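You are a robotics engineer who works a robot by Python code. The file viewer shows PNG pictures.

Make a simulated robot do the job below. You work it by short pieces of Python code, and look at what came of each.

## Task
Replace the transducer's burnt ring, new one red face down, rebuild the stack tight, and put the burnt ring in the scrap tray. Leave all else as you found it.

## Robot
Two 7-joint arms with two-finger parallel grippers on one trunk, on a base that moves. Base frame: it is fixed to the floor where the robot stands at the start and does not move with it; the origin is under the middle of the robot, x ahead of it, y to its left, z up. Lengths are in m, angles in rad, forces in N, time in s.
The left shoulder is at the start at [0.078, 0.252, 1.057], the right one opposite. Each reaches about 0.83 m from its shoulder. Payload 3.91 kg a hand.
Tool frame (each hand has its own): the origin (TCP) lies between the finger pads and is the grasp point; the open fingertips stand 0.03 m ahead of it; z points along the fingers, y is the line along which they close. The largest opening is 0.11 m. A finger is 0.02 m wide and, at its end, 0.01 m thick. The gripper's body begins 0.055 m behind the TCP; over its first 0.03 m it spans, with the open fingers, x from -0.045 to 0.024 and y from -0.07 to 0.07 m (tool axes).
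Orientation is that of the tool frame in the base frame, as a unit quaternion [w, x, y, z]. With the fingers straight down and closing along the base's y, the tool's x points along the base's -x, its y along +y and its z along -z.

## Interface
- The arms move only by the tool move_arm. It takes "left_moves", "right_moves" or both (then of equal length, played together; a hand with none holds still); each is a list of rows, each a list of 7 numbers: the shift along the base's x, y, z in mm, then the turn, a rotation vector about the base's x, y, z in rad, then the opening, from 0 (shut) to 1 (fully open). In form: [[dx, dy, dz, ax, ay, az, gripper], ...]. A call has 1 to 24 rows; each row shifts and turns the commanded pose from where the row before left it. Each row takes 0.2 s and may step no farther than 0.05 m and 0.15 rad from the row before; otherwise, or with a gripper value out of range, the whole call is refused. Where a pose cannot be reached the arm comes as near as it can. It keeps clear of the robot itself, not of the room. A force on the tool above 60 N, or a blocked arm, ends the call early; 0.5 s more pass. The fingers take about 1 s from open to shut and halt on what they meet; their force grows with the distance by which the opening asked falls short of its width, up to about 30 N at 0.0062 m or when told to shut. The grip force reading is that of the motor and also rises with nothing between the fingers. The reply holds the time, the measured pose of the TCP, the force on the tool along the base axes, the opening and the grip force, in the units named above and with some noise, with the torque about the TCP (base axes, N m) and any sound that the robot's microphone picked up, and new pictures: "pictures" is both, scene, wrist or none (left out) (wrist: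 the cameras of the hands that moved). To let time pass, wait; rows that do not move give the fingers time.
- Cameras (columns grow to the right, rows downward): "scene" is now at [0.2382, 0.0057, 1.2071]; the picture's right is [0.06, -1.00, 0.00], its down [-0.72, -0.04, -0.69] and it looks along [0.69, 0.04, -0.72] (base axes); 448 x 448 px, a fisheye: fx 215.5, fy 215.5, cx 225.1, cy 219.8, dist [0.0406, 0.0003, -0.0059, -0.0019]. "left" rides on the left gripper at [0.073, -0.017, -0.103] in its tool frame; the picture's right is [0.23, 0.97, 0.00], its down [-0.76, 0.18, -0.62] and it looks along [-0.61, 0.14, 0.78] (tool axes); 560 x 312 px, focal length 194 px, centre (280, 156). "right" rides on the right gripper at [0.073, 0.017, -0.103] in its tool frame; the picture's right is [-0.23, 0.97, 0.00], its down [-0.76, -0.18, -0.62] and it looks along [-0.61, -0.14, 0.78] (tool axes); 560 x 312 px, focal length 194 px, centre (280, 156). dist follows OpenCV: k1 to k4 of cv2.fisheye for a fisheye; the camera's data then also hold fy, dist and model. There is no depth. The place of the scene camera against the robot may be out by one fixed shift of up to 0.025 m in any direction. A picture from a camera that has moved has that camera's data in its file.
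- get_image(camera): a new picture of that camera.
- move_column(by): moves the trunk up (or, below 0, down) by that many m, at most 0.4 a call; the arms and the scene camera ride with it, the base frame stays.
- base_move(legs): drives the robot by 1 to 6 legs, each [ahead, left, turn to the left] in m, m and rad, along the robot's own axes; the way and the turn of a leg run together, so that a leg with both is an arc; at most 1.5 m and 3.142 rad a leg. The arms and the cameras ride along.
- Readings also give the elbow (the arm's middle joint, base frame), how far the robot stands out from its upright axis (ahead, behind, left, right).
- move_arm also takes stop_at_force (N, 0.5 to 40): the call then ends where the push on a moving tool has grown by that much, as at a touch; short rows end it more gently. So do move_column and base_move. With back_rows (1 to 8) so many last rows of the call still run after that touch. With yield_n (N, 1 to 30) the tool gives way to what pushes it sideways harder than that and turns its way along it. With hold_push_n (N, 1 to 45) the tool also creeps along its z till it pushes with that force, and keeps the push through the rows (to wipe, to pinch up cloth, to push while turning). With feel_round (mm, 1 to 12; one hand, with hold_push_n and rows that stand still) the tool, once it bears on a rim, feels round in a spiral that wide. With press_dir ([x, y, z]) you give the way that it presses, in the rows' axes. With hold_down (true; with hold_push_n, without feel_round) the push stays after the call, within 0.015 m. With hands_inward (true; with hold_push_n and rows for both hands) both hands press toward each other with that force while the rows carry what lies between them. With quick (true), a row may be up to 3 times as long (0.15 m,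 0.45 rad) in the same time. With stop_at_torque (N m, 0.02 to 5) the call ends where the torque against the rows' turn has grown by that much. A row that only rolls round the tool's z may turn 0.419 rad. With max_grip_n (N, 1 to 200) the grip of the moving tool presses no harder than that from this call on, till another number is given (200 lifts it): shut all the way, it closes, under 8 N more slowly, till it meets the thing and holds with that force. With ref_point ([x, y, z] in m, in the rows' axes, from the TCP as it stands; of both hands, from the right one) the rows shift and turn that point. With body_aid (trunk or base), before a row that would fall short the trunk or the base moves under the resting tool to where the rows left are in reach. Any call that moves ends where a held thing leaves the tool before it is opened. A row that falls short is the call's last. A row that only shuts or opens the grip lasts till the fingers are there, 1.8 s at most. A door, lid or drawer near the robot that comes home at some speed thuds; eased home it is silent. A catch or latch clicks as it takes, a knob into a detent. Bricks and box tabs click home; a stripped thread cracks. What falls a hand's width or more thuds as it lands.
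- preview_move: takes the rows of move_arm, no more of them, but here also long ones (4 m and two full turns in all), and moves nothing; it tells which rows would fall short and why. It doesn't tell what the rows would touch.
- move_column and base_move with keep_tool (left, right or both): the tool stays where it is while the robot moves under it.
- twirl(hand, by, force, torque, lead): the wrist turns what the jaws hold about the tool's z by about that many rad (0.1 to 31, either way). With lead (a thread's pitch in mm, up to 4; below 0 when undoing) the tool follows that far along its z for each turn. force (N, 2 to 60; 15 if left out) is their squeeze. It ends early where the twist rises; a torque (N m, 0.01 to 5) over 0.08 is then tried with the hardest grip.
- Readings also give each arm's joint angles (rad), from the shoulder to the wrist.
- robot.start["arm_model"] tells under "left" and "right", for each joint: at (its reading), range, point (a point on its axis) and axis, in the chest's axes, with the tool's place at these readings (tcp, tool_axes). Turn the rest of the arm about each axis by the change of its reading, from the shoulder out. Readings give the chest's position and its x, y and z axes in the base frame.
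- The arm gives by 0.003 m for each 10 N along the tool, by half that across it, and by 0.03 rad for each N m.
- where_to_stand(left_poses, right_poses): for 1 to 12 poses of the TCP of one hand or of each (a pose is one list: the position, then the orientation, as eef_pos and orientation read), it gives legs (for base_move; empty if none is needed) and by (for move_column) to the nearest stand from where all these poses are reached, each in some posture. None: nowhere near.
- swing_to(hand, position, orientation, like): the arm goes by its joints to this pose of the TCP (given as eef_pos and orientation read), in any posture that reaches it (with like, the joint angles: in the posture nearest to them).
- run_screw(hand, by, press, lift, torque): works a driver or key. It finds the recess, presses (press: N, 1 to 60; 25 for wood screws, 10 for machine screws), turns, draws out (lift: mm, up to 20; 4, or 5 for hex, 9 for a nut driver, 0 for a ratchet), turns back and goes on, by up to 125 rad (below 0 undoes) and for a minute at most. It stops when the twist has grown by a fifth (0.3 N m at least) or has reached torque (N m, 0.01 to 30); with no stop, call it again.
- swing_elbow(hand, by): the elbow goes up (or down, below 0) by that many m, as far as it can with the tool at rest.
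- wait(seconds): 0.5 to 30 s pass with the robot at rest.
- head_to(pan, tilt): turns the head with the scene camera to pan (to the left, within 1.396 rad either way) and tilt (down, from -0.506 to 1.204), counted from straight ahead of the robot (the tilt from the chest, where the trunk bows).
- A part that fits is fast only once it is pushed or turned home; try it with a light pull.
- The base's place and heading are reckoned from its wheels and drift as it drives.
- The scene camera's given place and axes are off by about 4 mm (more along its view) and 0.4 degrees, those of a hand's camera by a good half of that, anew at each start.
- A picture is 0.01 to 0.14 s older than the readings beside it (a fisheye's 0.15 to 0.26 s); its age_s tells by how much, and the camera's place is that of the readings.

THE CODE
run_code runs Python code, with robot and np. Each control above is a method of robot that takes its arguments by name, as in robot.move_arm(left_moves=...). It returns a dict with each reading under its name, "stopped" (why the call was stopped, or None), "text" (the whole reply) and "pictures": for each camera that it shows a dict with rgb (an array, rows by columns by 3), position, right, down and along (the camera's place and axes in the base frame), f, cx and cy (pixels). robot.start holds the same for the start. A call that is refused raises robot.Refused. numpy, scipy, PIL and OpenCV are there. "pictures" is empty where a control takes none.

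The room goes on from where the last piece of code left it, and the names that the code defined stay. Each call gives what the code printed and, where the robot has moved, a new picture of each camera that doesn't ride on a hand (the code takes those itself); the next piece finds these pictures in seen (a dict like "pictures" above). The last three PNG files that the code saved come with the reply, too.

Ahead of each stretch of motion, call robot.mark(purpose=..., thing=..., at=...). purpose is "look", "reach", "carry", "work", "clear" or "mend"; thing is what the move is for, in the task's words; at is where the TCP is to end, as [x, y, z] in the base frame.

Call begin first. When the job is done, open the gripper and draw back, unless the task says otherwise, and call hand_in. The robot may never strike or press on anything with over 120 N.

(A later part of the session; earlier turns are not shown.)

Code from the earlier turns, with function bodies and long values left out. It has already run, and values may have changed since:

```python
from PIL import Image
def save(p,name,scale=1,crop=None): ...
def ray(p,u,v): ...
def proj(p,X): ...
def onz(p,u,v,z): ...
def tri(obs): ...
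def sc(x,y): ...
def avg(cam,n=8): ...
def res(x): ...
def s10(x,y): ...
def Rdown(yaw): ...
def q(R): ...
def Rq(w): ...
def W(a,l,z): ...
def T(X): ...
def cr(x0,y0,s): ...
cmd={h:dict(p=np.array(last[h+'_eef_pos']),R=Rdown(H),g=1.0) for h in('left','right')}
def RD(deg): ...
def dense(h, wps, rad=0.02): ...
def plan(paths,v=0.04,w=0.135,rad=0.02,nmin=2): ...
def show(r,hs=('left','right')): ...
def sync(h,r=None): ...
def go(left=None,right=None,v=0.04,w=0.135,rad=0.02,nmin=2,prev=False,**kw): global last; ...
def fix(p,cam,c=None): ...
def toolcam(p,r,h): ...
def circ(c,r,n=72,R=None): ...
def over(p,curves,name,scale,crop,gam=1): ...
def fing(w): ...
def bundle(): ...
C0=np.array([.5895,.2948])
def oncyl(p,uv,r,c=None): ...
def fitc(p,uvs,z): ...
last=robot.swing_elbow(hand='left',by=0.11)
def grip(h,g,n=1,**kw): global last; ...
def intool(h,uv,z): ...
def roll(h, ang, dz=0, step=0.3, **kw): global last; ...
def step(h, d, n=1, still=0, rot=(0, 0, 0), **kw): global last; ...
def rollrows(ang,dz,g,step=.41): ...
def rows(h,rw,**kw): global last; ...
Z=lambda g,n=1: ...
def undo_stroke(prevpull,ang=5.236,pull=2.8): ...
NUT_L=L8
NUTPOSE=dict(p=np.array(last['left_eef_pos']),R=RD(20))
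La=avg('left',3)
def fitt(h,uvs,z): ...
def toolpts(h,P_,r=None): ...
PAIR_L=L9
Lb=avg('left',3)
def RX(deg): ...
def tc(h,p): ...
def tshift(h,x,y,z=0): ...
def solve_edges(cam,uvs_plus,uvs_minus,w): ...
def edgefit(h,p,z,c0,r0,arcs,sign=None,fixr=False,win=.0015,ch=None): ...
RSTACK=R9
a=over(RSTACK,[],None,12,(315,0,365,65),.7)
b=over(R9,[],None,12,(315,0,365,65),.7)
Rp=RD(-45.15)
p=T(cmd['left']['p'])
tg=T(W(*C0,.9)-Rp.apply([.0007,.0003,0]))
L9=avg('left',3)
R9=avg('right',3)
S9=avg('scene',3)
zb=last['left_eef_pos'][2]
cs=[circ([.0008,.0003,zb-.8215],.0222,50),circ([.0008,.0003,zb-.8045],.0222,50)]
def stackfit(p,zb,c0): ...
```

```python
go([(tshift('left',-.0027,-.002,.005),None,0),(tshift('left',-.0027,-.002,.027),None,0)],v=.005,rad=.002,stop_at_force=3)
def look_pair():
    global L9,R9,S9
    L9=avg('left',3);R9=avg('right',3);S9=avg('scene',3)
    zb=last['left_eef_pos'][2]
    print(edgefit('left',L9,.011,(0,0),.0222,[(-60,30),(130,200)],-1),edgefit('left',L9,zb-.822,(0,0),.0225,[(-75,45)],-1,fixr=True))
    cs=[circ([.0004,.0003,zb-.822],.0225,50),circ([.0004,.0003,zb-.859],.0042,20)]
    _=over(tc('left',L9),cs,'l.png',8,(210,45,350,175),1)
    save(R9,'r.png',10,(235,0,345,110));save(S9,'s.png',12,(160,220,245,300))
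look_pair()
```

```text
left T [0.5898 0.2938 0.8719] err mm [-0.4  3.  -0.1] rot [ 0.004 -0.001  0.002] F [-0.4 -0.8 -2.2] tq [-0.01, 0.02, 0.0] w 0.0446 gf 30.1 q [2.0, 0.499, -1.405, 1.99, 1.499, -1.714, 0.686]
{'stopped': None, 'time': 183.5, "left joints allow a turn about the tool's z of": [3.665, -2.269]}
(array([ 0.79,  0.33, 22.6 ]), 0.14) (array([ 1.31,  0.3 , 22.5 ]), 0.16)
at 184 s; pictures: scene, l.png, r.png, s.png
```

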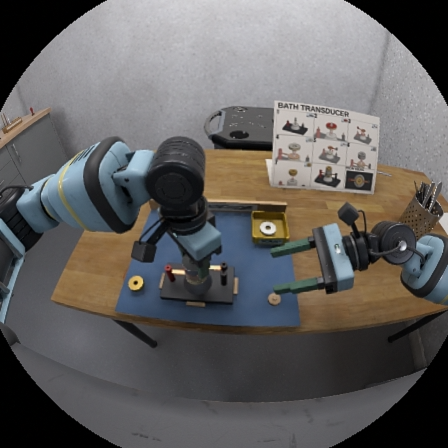

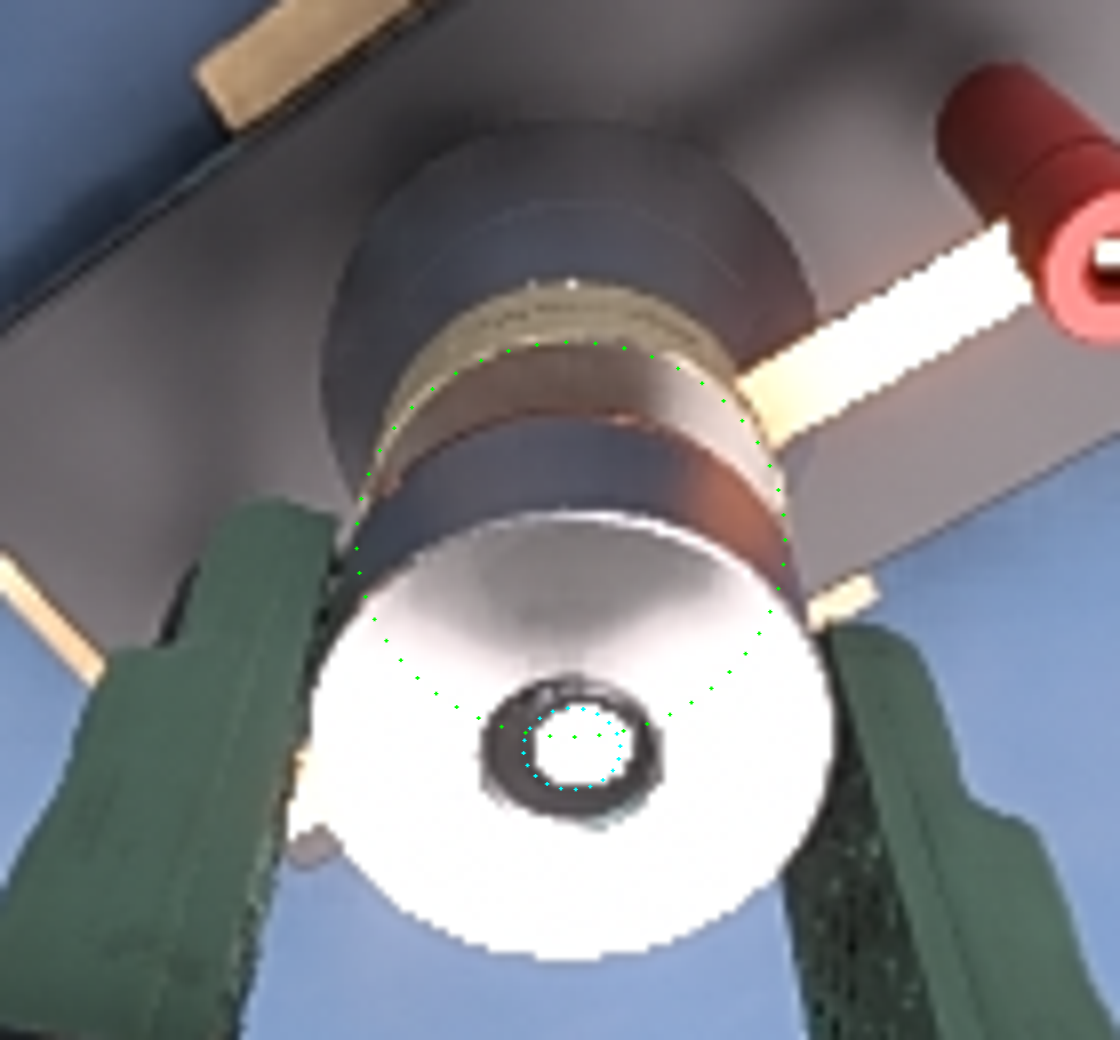

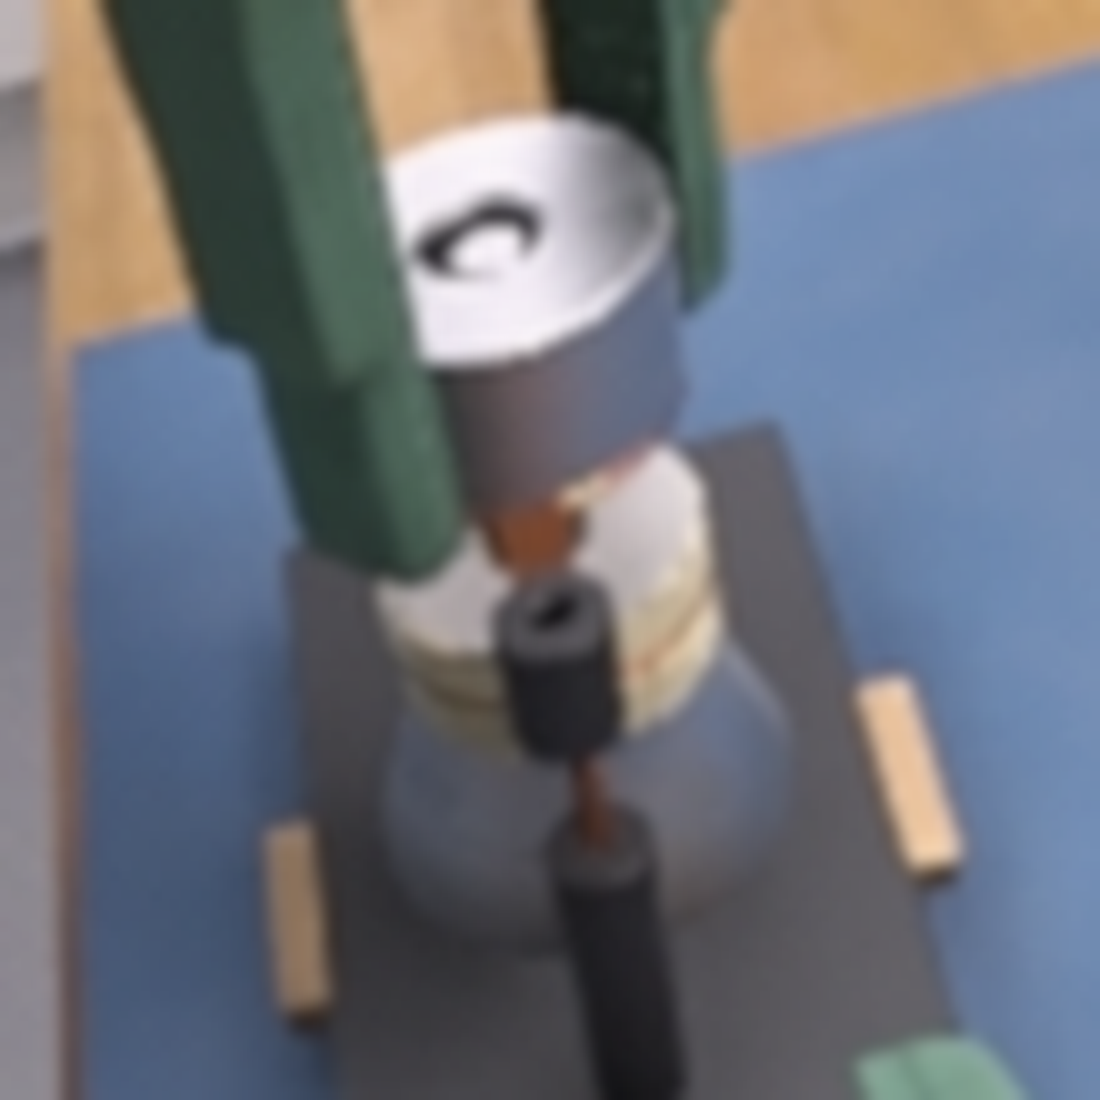

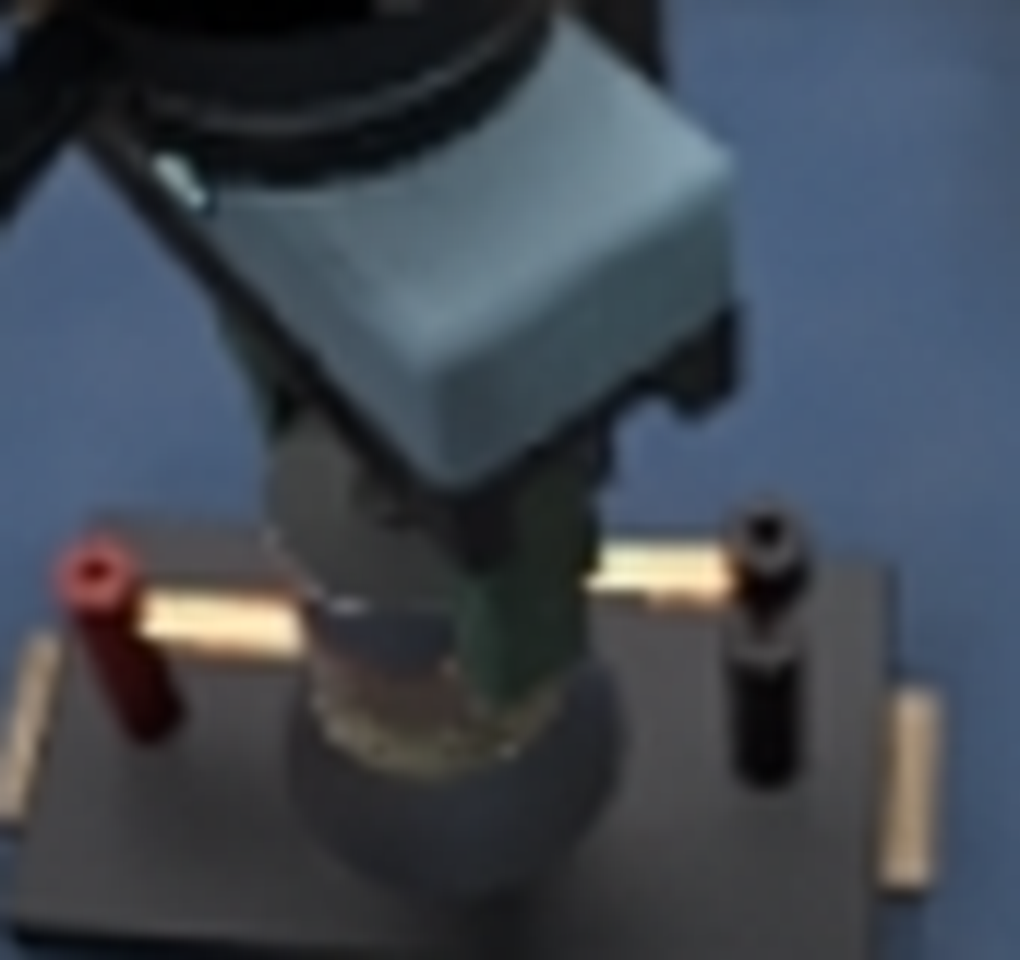

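```python
def darkmid(p,v,u0,half=9):
    g=p['rgb'][v,int(u0)-half:int(u0)+half+1].astype(float).mean(1);u=np.arange(int(u0)-half,int(u0)+half+1)
    uu=np.linspace(u[0],u[-1],200);from scipy.interpolate import CubicSpline;d=CubicSpline(u,g)(uu,1)
    return uu[np.argmin(d[:100])],uu[100+np.argmax(d[100:])]
Rf=fix(R9,'right')
def onl(p,u,v,l):
    o,d=ray(p,u,v);o=T(o);d=T(d);return o+d*(l-o[1])/d[1]
for v,u0 in[(66,291),(68,291),(70,291),(72,291),(87,295),(90,296),(94,296),(98,297),(102,297),(106,298)]:
    a,b=darkmid(R9,v,u0);print(v,round(a,1),round(b,1),onl(Rf,(a+b)/2,v,.2366))
```

```text
66 284.4 296.5 [0.5894 0.2366 0.8509]
68 284.8 296.6 [0.5893 0.2366 0.8483]
70 285.3 296.9 [0.5894 0.2366 0.8456]
72 285.6 296.7 [0.5891 0.2366 0.843 ]
87 289.3 300.4 [0.5902 0.2366 0.82  ]
90 290.2 300.3 [0.59   0.2366 0.815 ]
94 291.5 301.0 [0.5904 0.2366 0.8079]
98 292.0 301.8 [0.5903 0.2366 0.8005]
102 292.9 302.4 [0.5903 0.2366 0.7928]
106 293.7 302.9 [0.5903 0.2366 0.7846]
at 184 s; pictures: none, as the robot has not moved
```

```python
d=W(.5,.8,0)
rows('left',[[d[0],d[1],-.3,0,0,.008,0]]+[[0,0,-1.5,0,0,0,0]]*3+[[0,0,-3,0,0,0,0]]*7,stop_at_force=5)
look_pair()
```

```text
left T [0.5906 0.294  0.8551] err mm [-0.2  2.5  8.9] rot [ 0.004 -0.001  0.002] F [ 0.1  0.1 -2. ] tq [0.0, 0.0, 0.0] w 0.0446 gf 30.1 q [1.967, 0.503, -1.424, 1.986, 1.459, -1.693, 0.686]
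{'stopped': "stopped in row 11 (left hand): the force on the tool changed by as much as was asked; the commanded pose now lies on the row's line, as far along as the tool got", 'time': 186.2, "left joints allow a turn about the tool's z of": [3.665, -2.269], 'stopped in row 11 (left hand)': "the force on the tool changed by as much as was asked; the commanded pose now lies on the row's line, as far along as the tool got"}
(array([ 0.8 ,  0.31, 22.6 ]), 0.13) (array([ 1.3 , -0.39, 22.5 ]), 0.17)
at 186 s; pictures: scene, l.png, r.png, s.png
```

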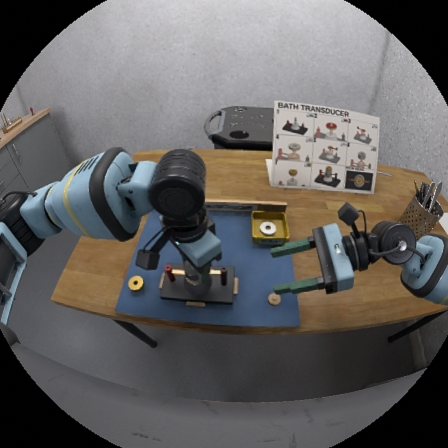

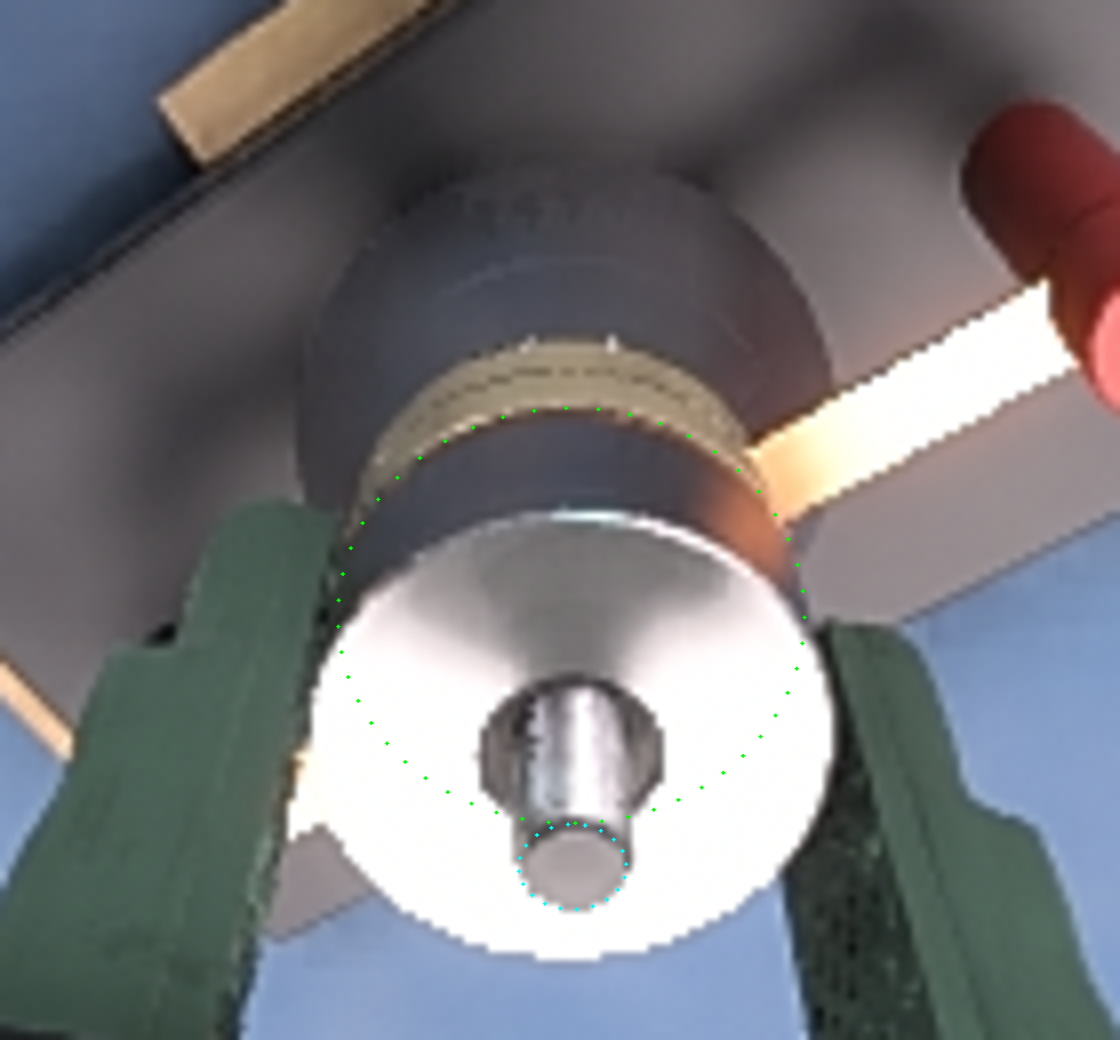

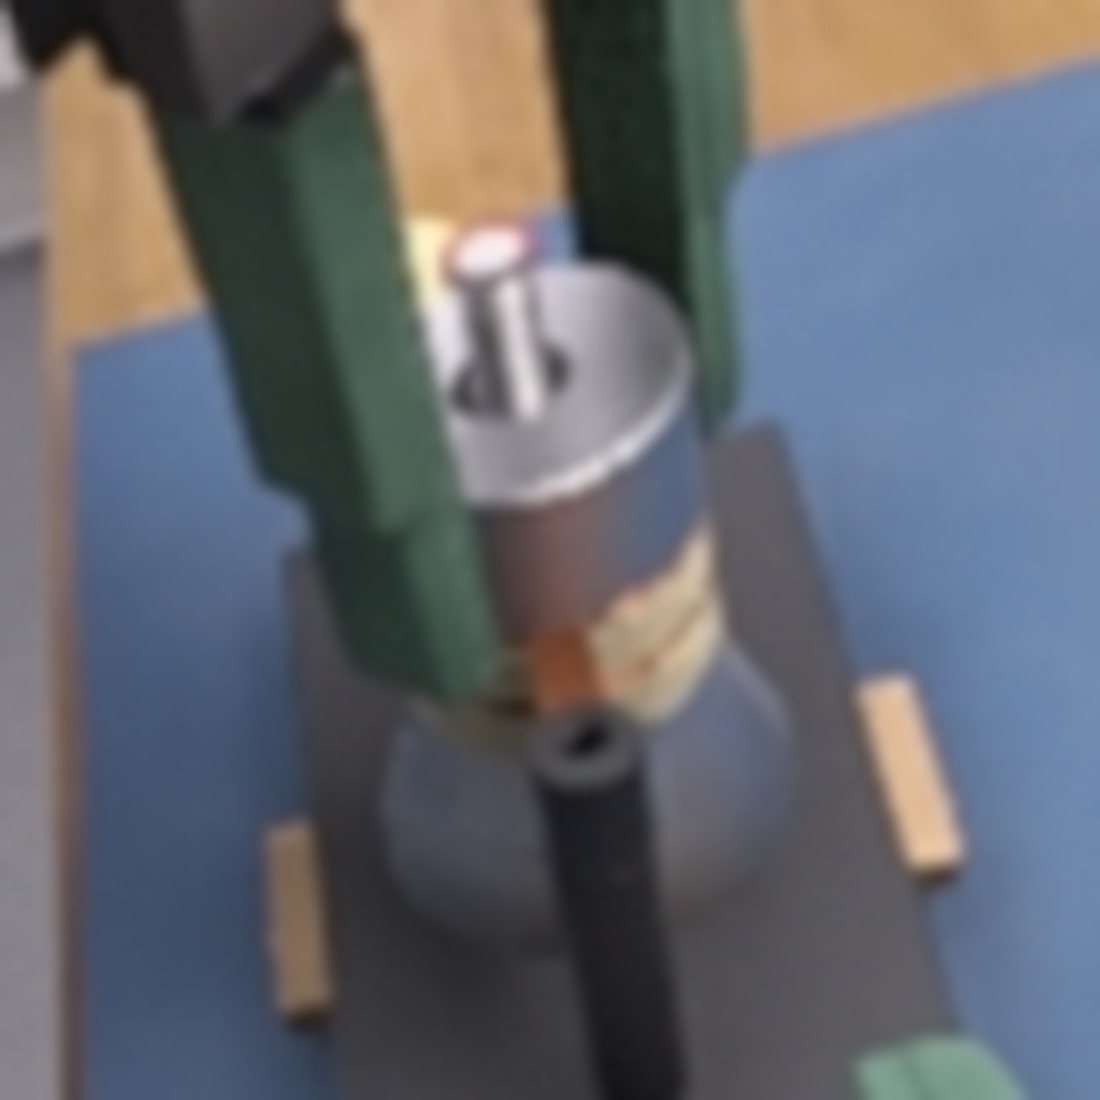

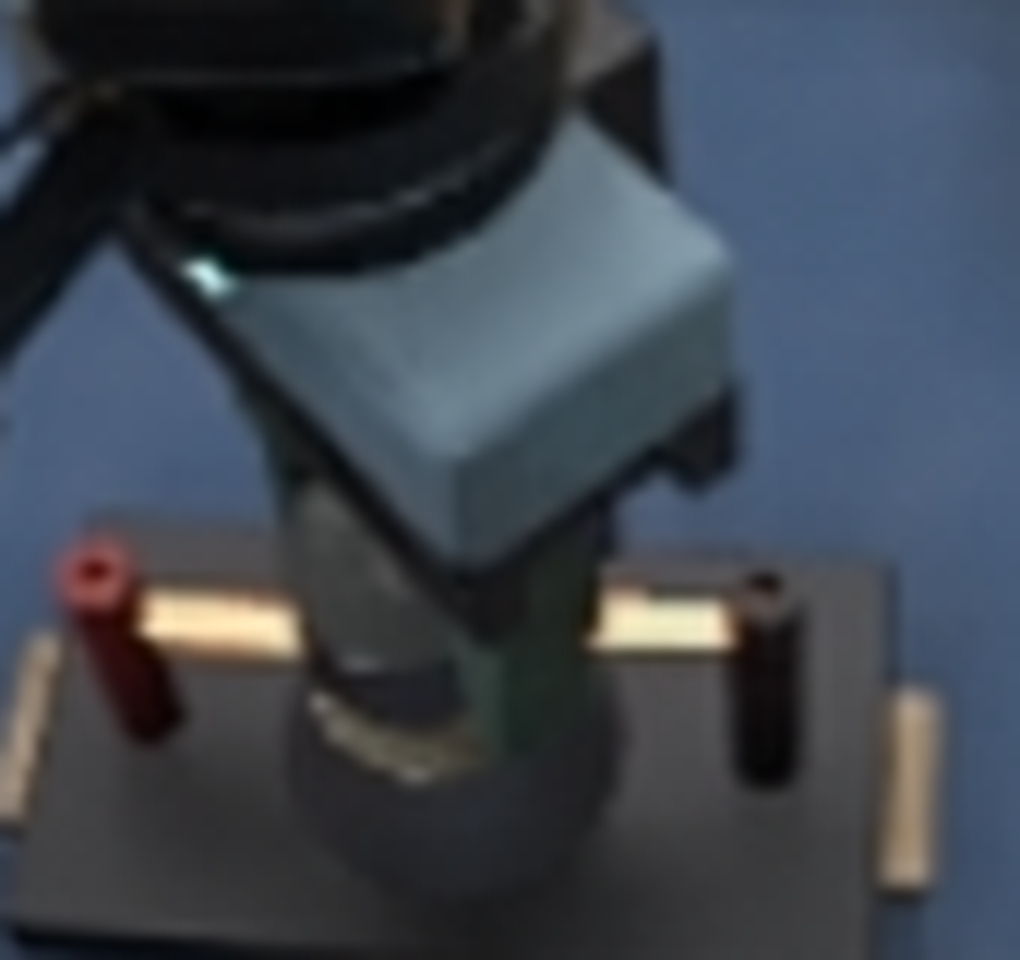

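```python
robot.mark(purpose="clear",thing="back mass and electrode of the stack",at=W(*C0,.91).tolist())
rows('left',[[0,0,-.8,0,0,0,0]]+Z(.52))
sync('left');p=T(cmd['left']['p']);pn=T(NUTPOSE['p']);print(pn)
robot.mark(purpose="reach",thing="nut of the stack",at=NUTPOSE['p'].tolist())
go([(W(p[0],p[1],.915),RD(-45),.52),(W(.573,.425,.905),RD(10),.52),(W(pn[0],pn[1],.85),RD(20),.5),(W(pn[0],pn[1],.7955),RD(20),.46)],rad=.022)
L9=avg('left',3);R9=avg('right',3);S9=avg('scene',3)
a=over(La,[],None,7,(220,70,340,175));b=over(L9,[],None,7,(220,70,340,175));Image.fromarray(np.hstack([a,b])).save('l.png')
save(R9,'r.png',10,(235,0,345,120));save(S9,'s.png',12,(160,240,245,310));RSTACK2=R9
```

```text
left T [0.5908 0.294  0.8537] err mm [ 0.2 -0.  -0.6] rot [-0. -0.  0.] F [0.1 0.6 0.2] tq [0.02, 0.05, 0.04] w 0.0575 gf 0.1 q [1.965, 0.503, -1.426, 1.984, 1.456, -1.691, 0.686]
{'stopped': None, 'time': 186.8, "left joints allow a turn about the tool's z of": [3.665, -2.269]}
[0.569  0.4401 0.7949]
left T [0.5697 0.4392 0.7951] err mm [ 0.7 -0.9 -0.4] rot [ 0.003 -0.001 -0.003] F [ 0.8  0.2 -0.7] tq [0.01, -0.05, 0.01] w 0.0506 gf 0.0 q [1.873, 0.965, -1.511, 2.175, 1.356, -1.531, 1.555]
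{'stopped': None, 'time': 189.8, "left joints allow a turn about the tool's z of": [4.538, -1.396]}
at 190 s; pictures: scene, l.png, r.png, s.png
```

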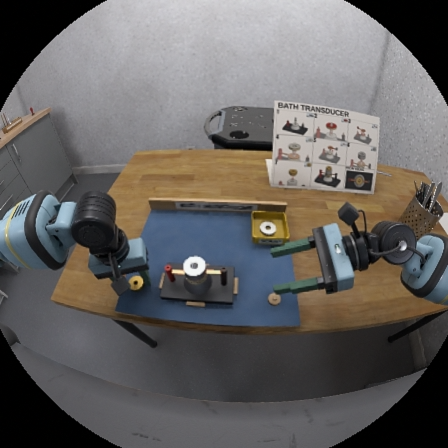

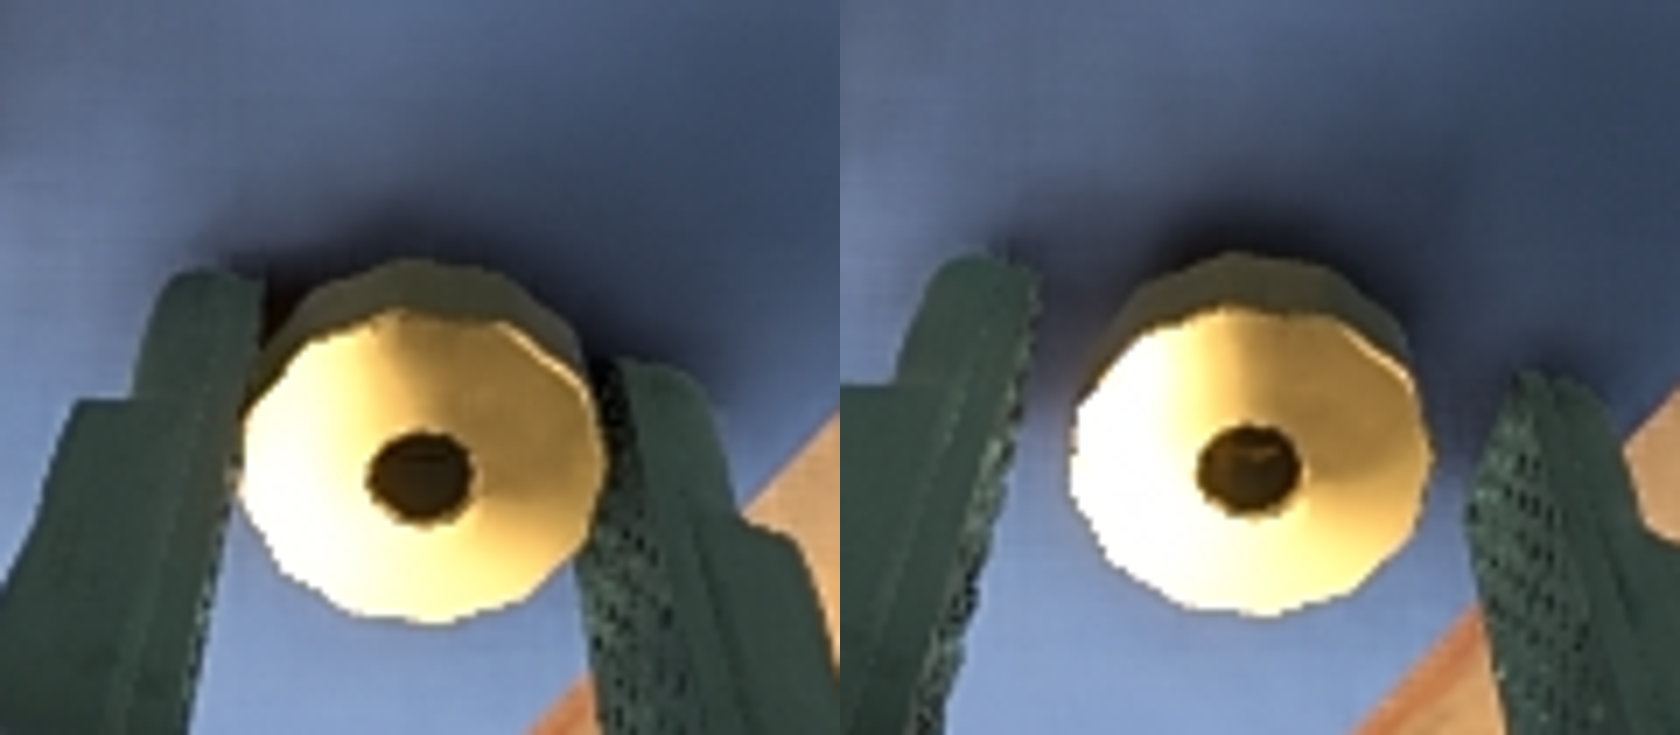

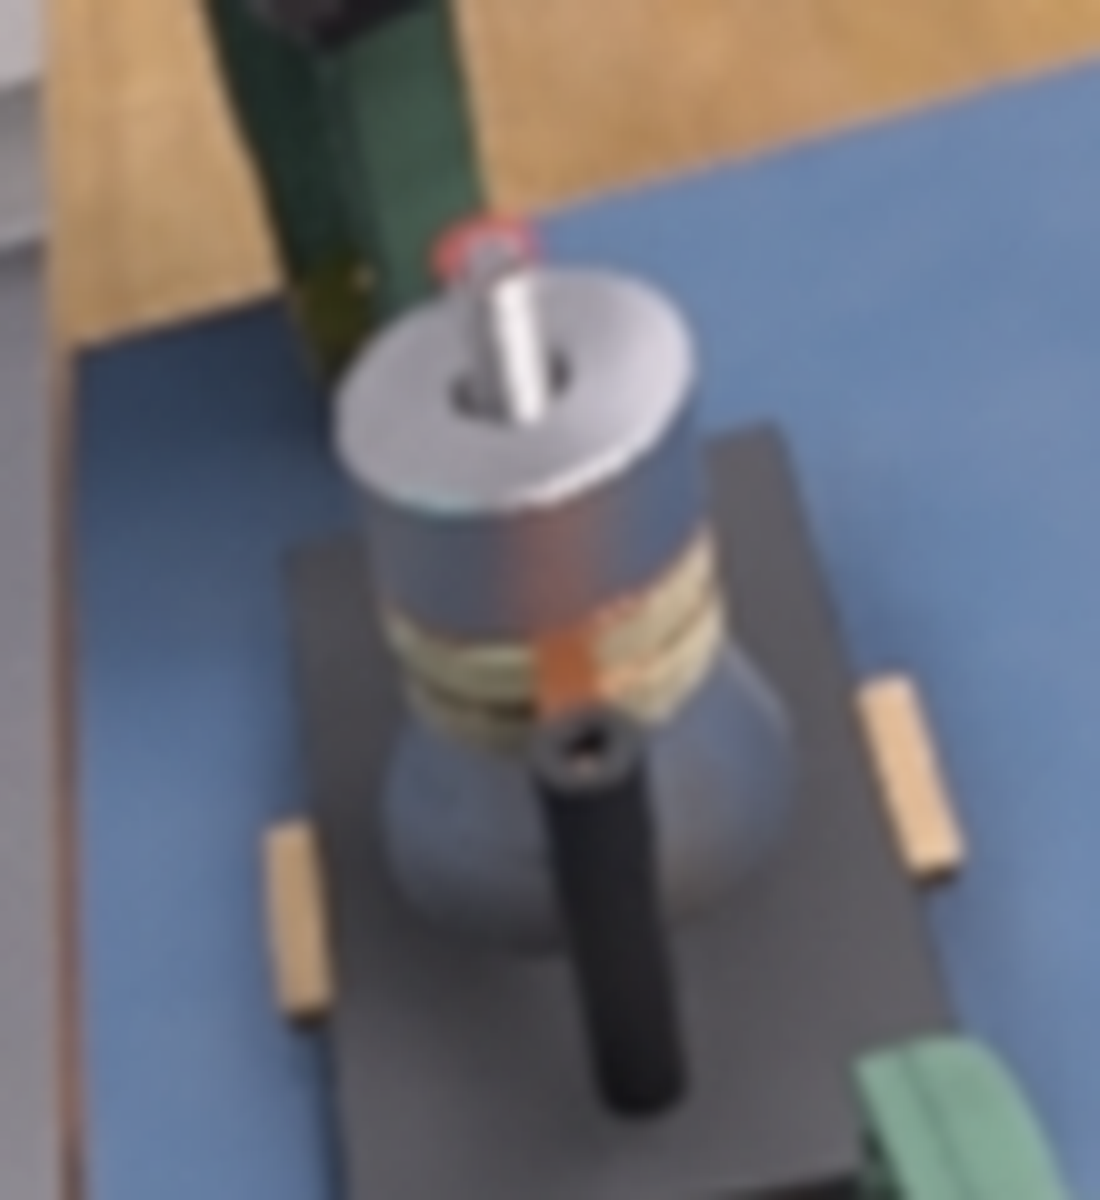

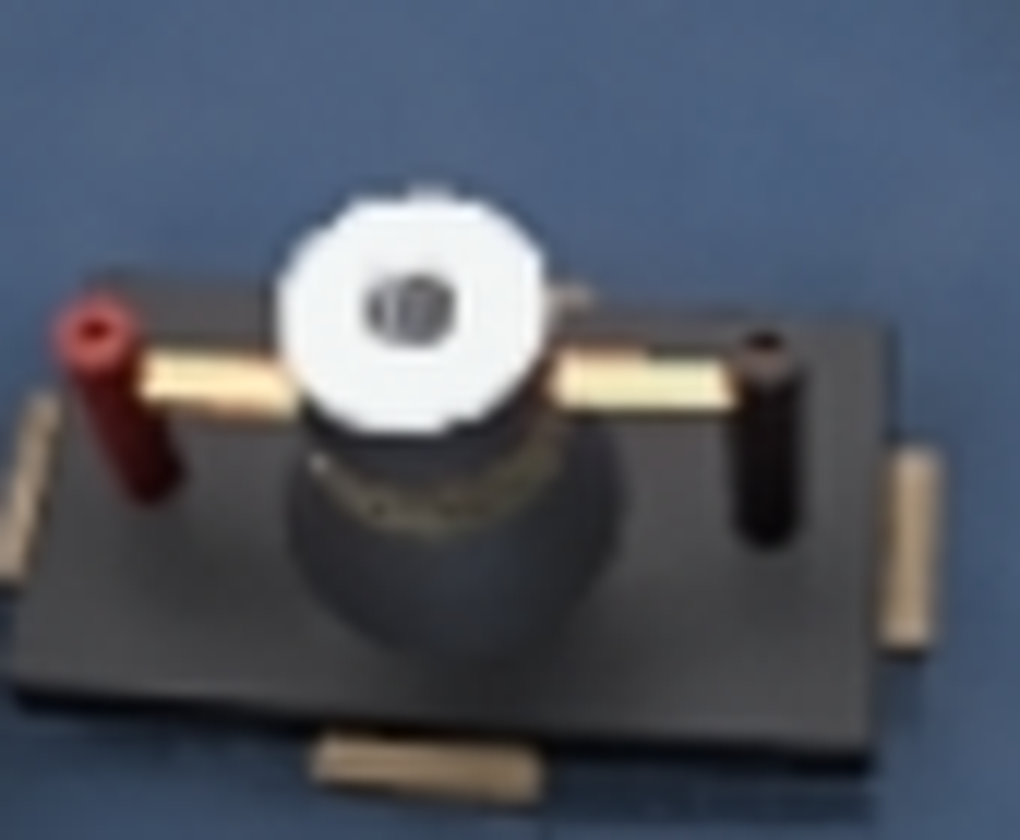

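```python
grip('left',0,max_grip_n=22)
robot.mark(purpose="carry",thing="nut of the stack",at=W(*C0,.886).tolist())
go([(W(pn[0],pn[1],.85),RD(20),0),(W(.573,.425,.915),RD(30),0),(W(*C0,.918),RD(71),0),(W(*C0,.902),RD(71),0)],rad=.022)
last=robot.swing_elbow(hand='left',by=0.06);show(last,['left']);print(last['left_elbow'])
def look_nut():
    global L9,R9
    L9=avg('left',3);R9=avg('right',3)
    zb=last['left_eef_pos'][2]
    print('mass',edgefit('left',L9,zb-.8435,(0,0),.0225,[(-110,80)],win=.003),'hole',edgefit('left',L9,.0165,(0,0),.0055,[(0,360)],1))
    cs=[circ([0,0,zb-.8435],.0225,50),circ([0,0,.0165],.0055,20),circ([0,0,.0165],.0187,40)]
    _=over(tc('left',L9),cs,'l.png',8,(210,45,350,175),1)
    save(R9,'r.png',10,(235,0,345,110))
look_nut()
for p_,z_ in((NUT_L,.8873),):print('ref',edgefit('left',p_,z_-.8435,(0,0),.0225,[(-110,80)],win=.002),edgefit('left',p_,.0155,(0,0),.0055,[(0,360)],1))
```

```text
left T [0.5705 0.4392 0.7943] err mm [ 1.5 -0.9 -1.2] rot [ 0.003 -0.003 -0.001] F [ 1.1 -0.6  0.7] tq [-0.02, 0.0, 0.0] w 0.0368 gf 19.3 q [1.873, 0.967, -1.51, 2.178, 1.354, -1.529, 1.557]
{'stopped': None, 'time': 190.7, "left joints allow a turn about the tool's z of": [4.538, -1.396]}
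meanF [0.2783 0.019  0.39  ]
left T [0.5898 0.2947 0.901 ] err mm [ 0.3 -0.1 -1. ] rot [0.001 0.004 0.   ] F [-0.9  0.3 -0.7] tq [-0.01, -0.01, 0.01] w 0.0368 gf 19.8 q [2.101, 0.508, -1.436, 1.986, 1.593, -1.691, 2.714]
{'stopped': None, 'time': 193.3, "left joints allow a turn about the tool's z of": [5.585, -0.175]}
left T [0.5901 0.2945 0.9015] err mm [ 0.6 -0.3 -0.5] rot [-0.001  0.001  0.   ] F [-1.5  1.  -1.3] tq [-0.04, -0.01, -0.01] w 0.0368 gf 19.4 q [2.302, 0.511, -1.658, 1.984, 1.702, -1.51, 2.698]
{'stopped': None, 'time': 194.2}
[0.6902, 0.3982, 1.1055]
mass (array([-1.52,  0.43, 22.15]), 0.17) hole (array([-0.92,  0.18,  5.64]), 0.37)
ref (array([ 0.34,  0.03, 20.95]), 0.22) (array([-1.16, -0.52,  5.42]), 0.24)
at 194 s; pictures: scene, l.png, r.png
```

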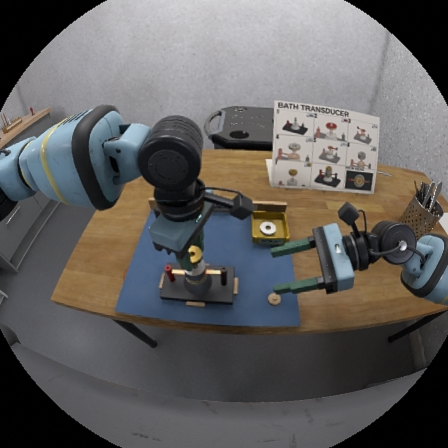

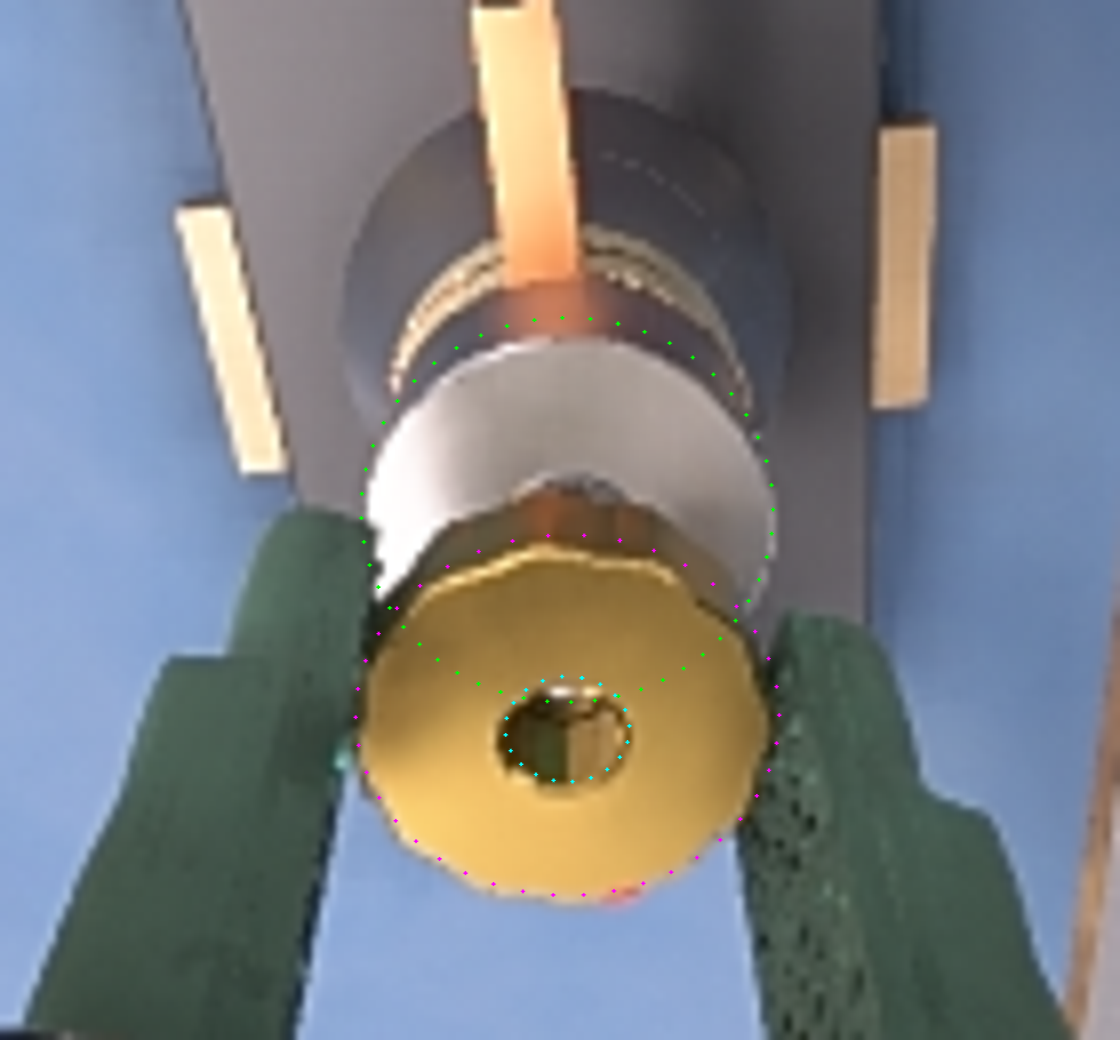

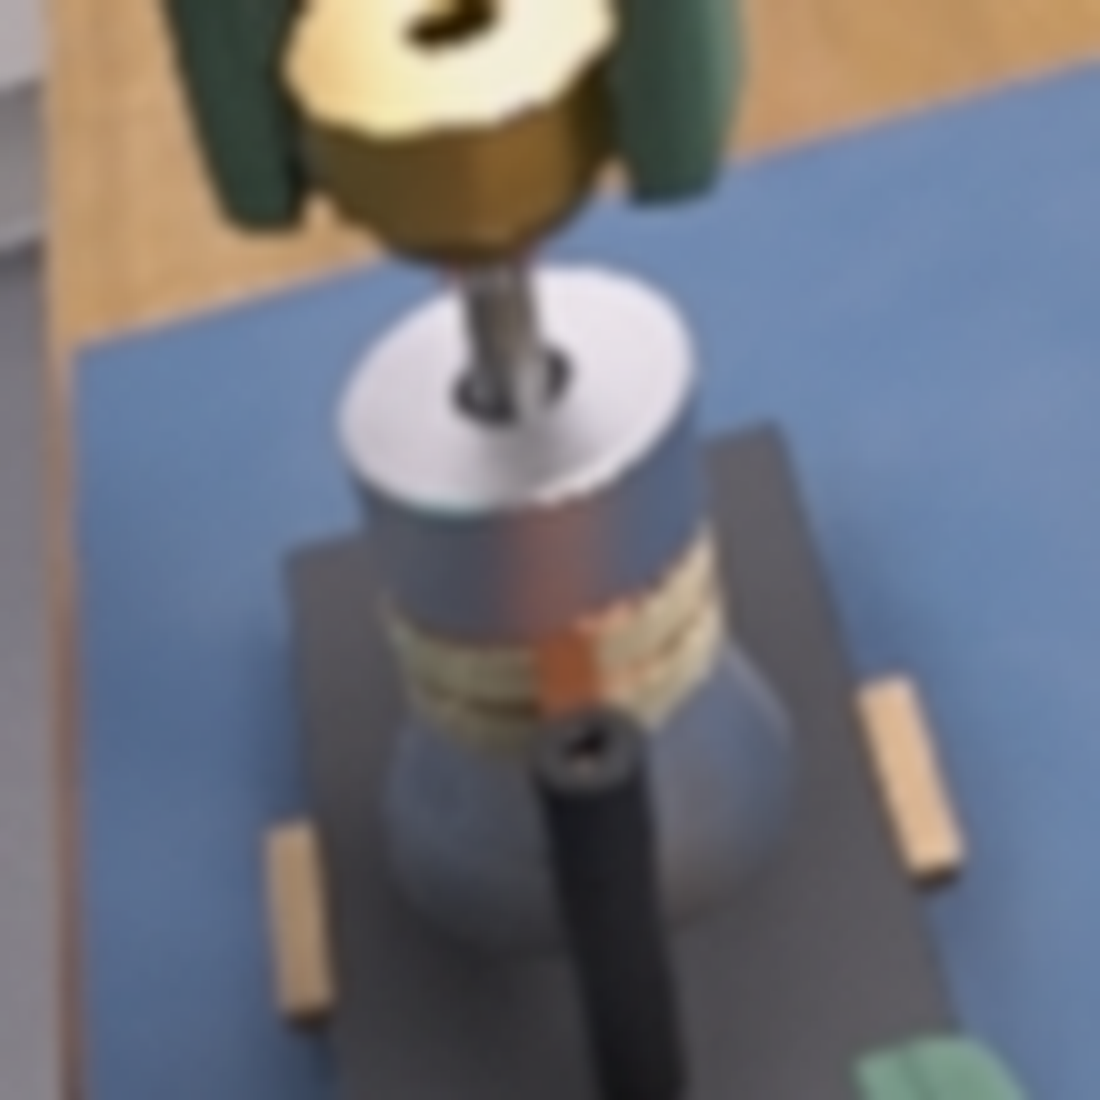

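```python
d=cmd['left']['R'].apply([-.6,.4,0])
rows('left',[[d[0],d[1],-2,0,0,0,0]]+[[0,0,-2,0,0,0,0]]*11,stop_at_force=5)
look_nut()
```

```text
left T [0.5901 0.295  0.885 ] err mm [ 0.8 -0.5  7. ] rot [-0.001  0.001  0.   ] F [-0.9  0.2 -0.2] tq [-0.01, 0.01, 0.0] w 0.0367 gf 19.4 q [2.271, 0.513, -1.672, 1.991, 1.665, -1.492, 2.705]
{'stopped': "stopped in row 11 (left hand): the force on the tool changed by as much as was asked; the commanded pose now lies on the row's line, as far along as the tool got", 'time': 197.0, "left joints allow a turn about the tool's z of": [5.585, -0.349], 'stopped in row 11 (left hand)': "the force on the tool changed by as much as was asked; the commanded pose now lies on the row's line, as far along as the tool got"}
mass (array([ 0.57,  0.04, 20.69]), 0.31) hole (array([-0.43, -0.2 ,  5.5 ]), 0.25)
at 197 s; pictures: scene, l.png, r.png
```

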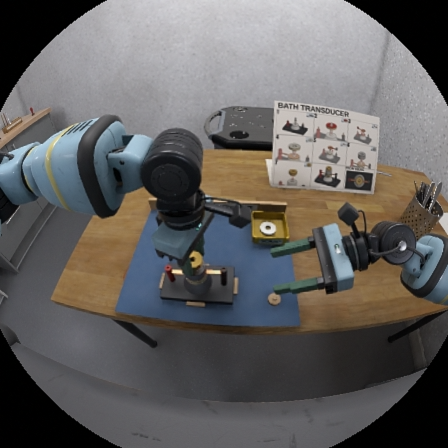

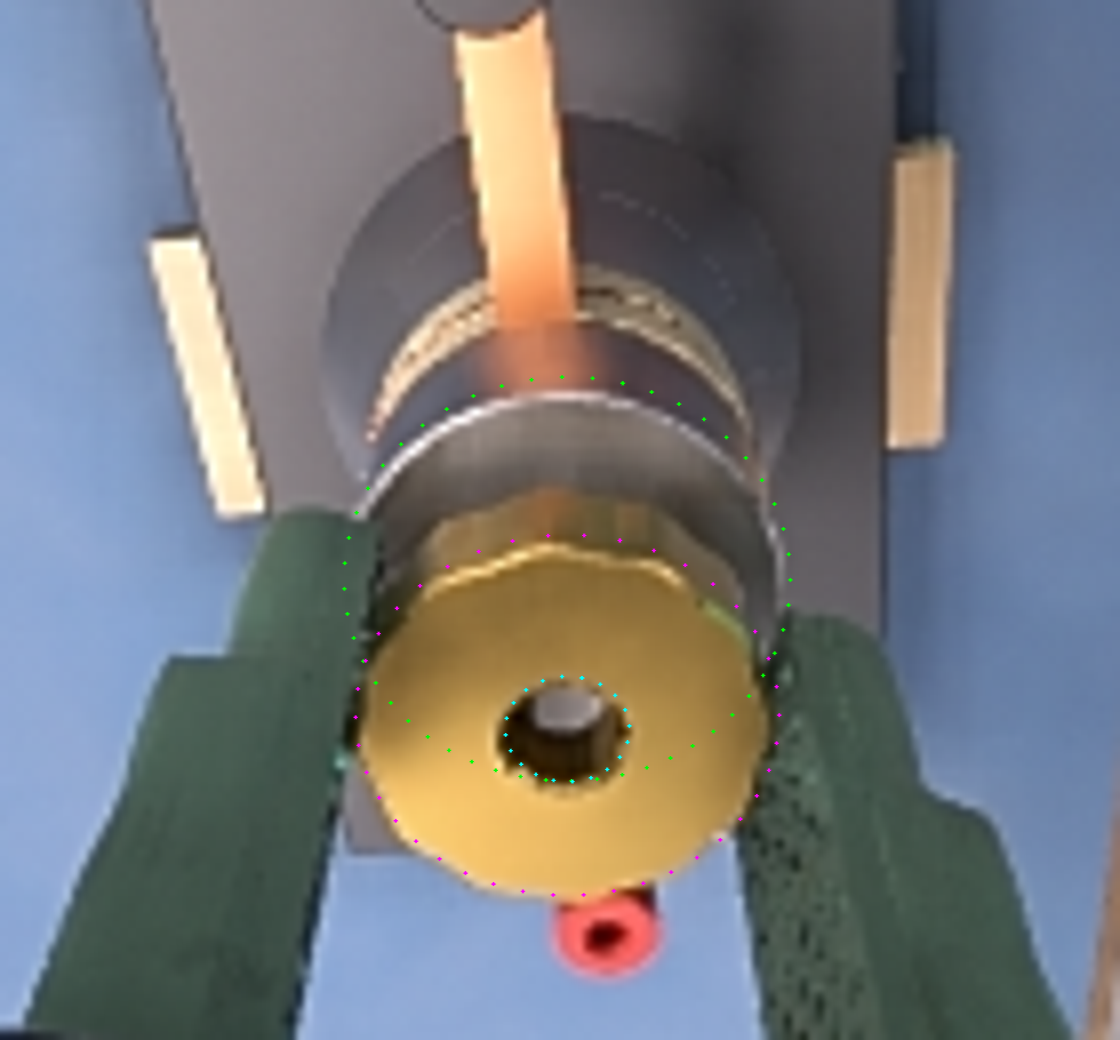

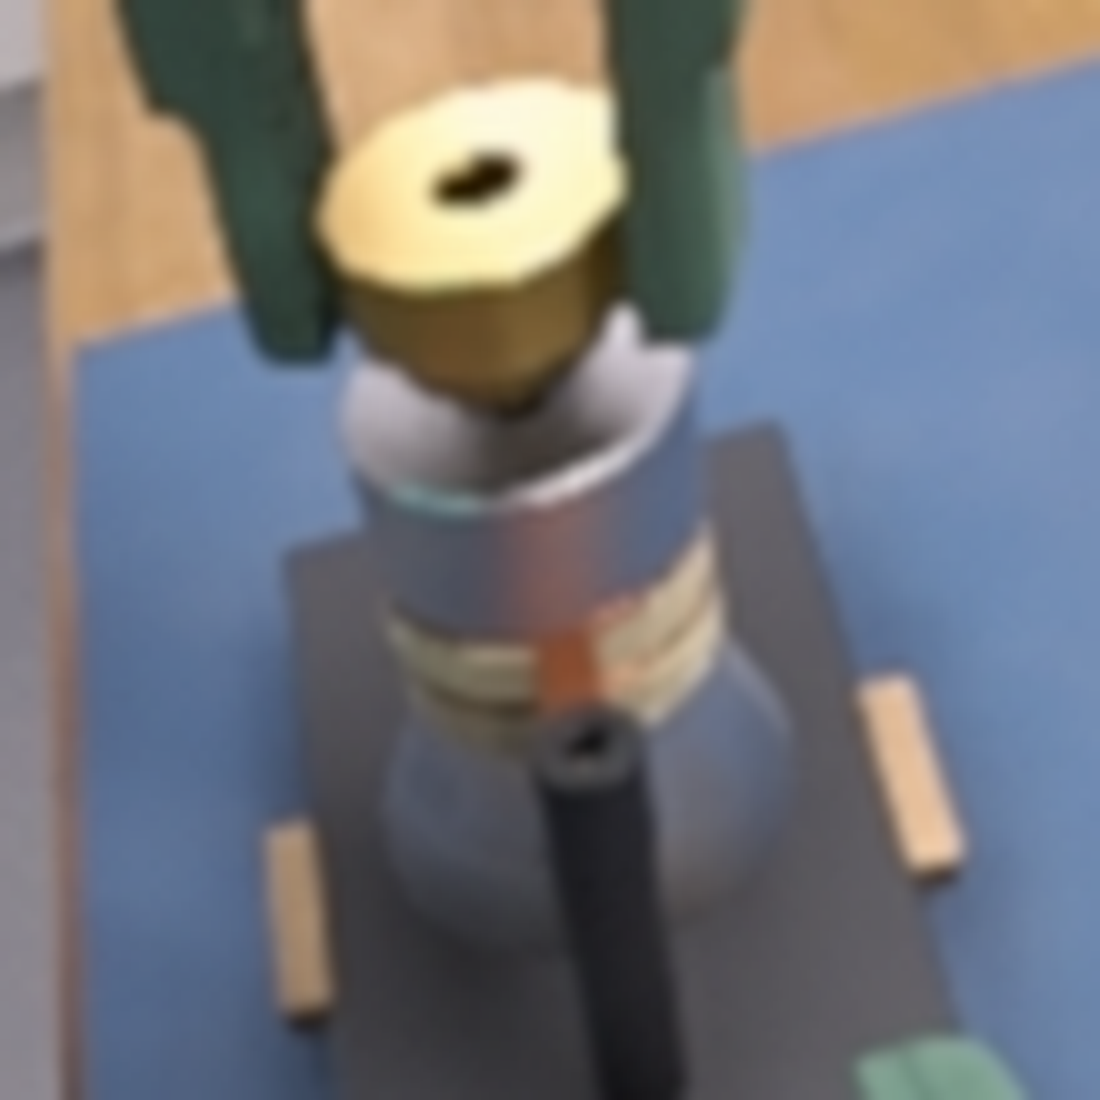

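```python
robot.mark(purpose="work",thing="nut of the stack",at=W(*C0,.878).tolist())
RN=[R9]
rw=rollrows(-5.236,-1.25,0);rw[0][2]-=.6;rw[1][2]-=.4
rows('left',rw+Z(0,2),stop_at_torque=.3)
look_nut();RN.append(R9)
```

```text
left T [0.5902 0.2953 0.8843] err mm [0.1 0.3 1.5] rot [-0.002  0.002 -0.005] F [0.4 0.3 3.6] tq [0.01, 0.07, 0.04] w 0.0367 gf 19.3 q [2.169, 0.52, -1.564, 1.993, 1.607, -1.576, -2.531]
{'stopped': None, 'time': 200.3, "left joints allow a turn about the tool's z of": [0.349, -5.585]}
meanF [ 0.0506 -0.1202  2.56  ]
mass (array([ 0.01,  0.5 , 21.03]), 0.29) hole (array([-0.66, -0.28,  5.38]), 0.19)
at 200 s; pictures: scene, l.png, r.png
```

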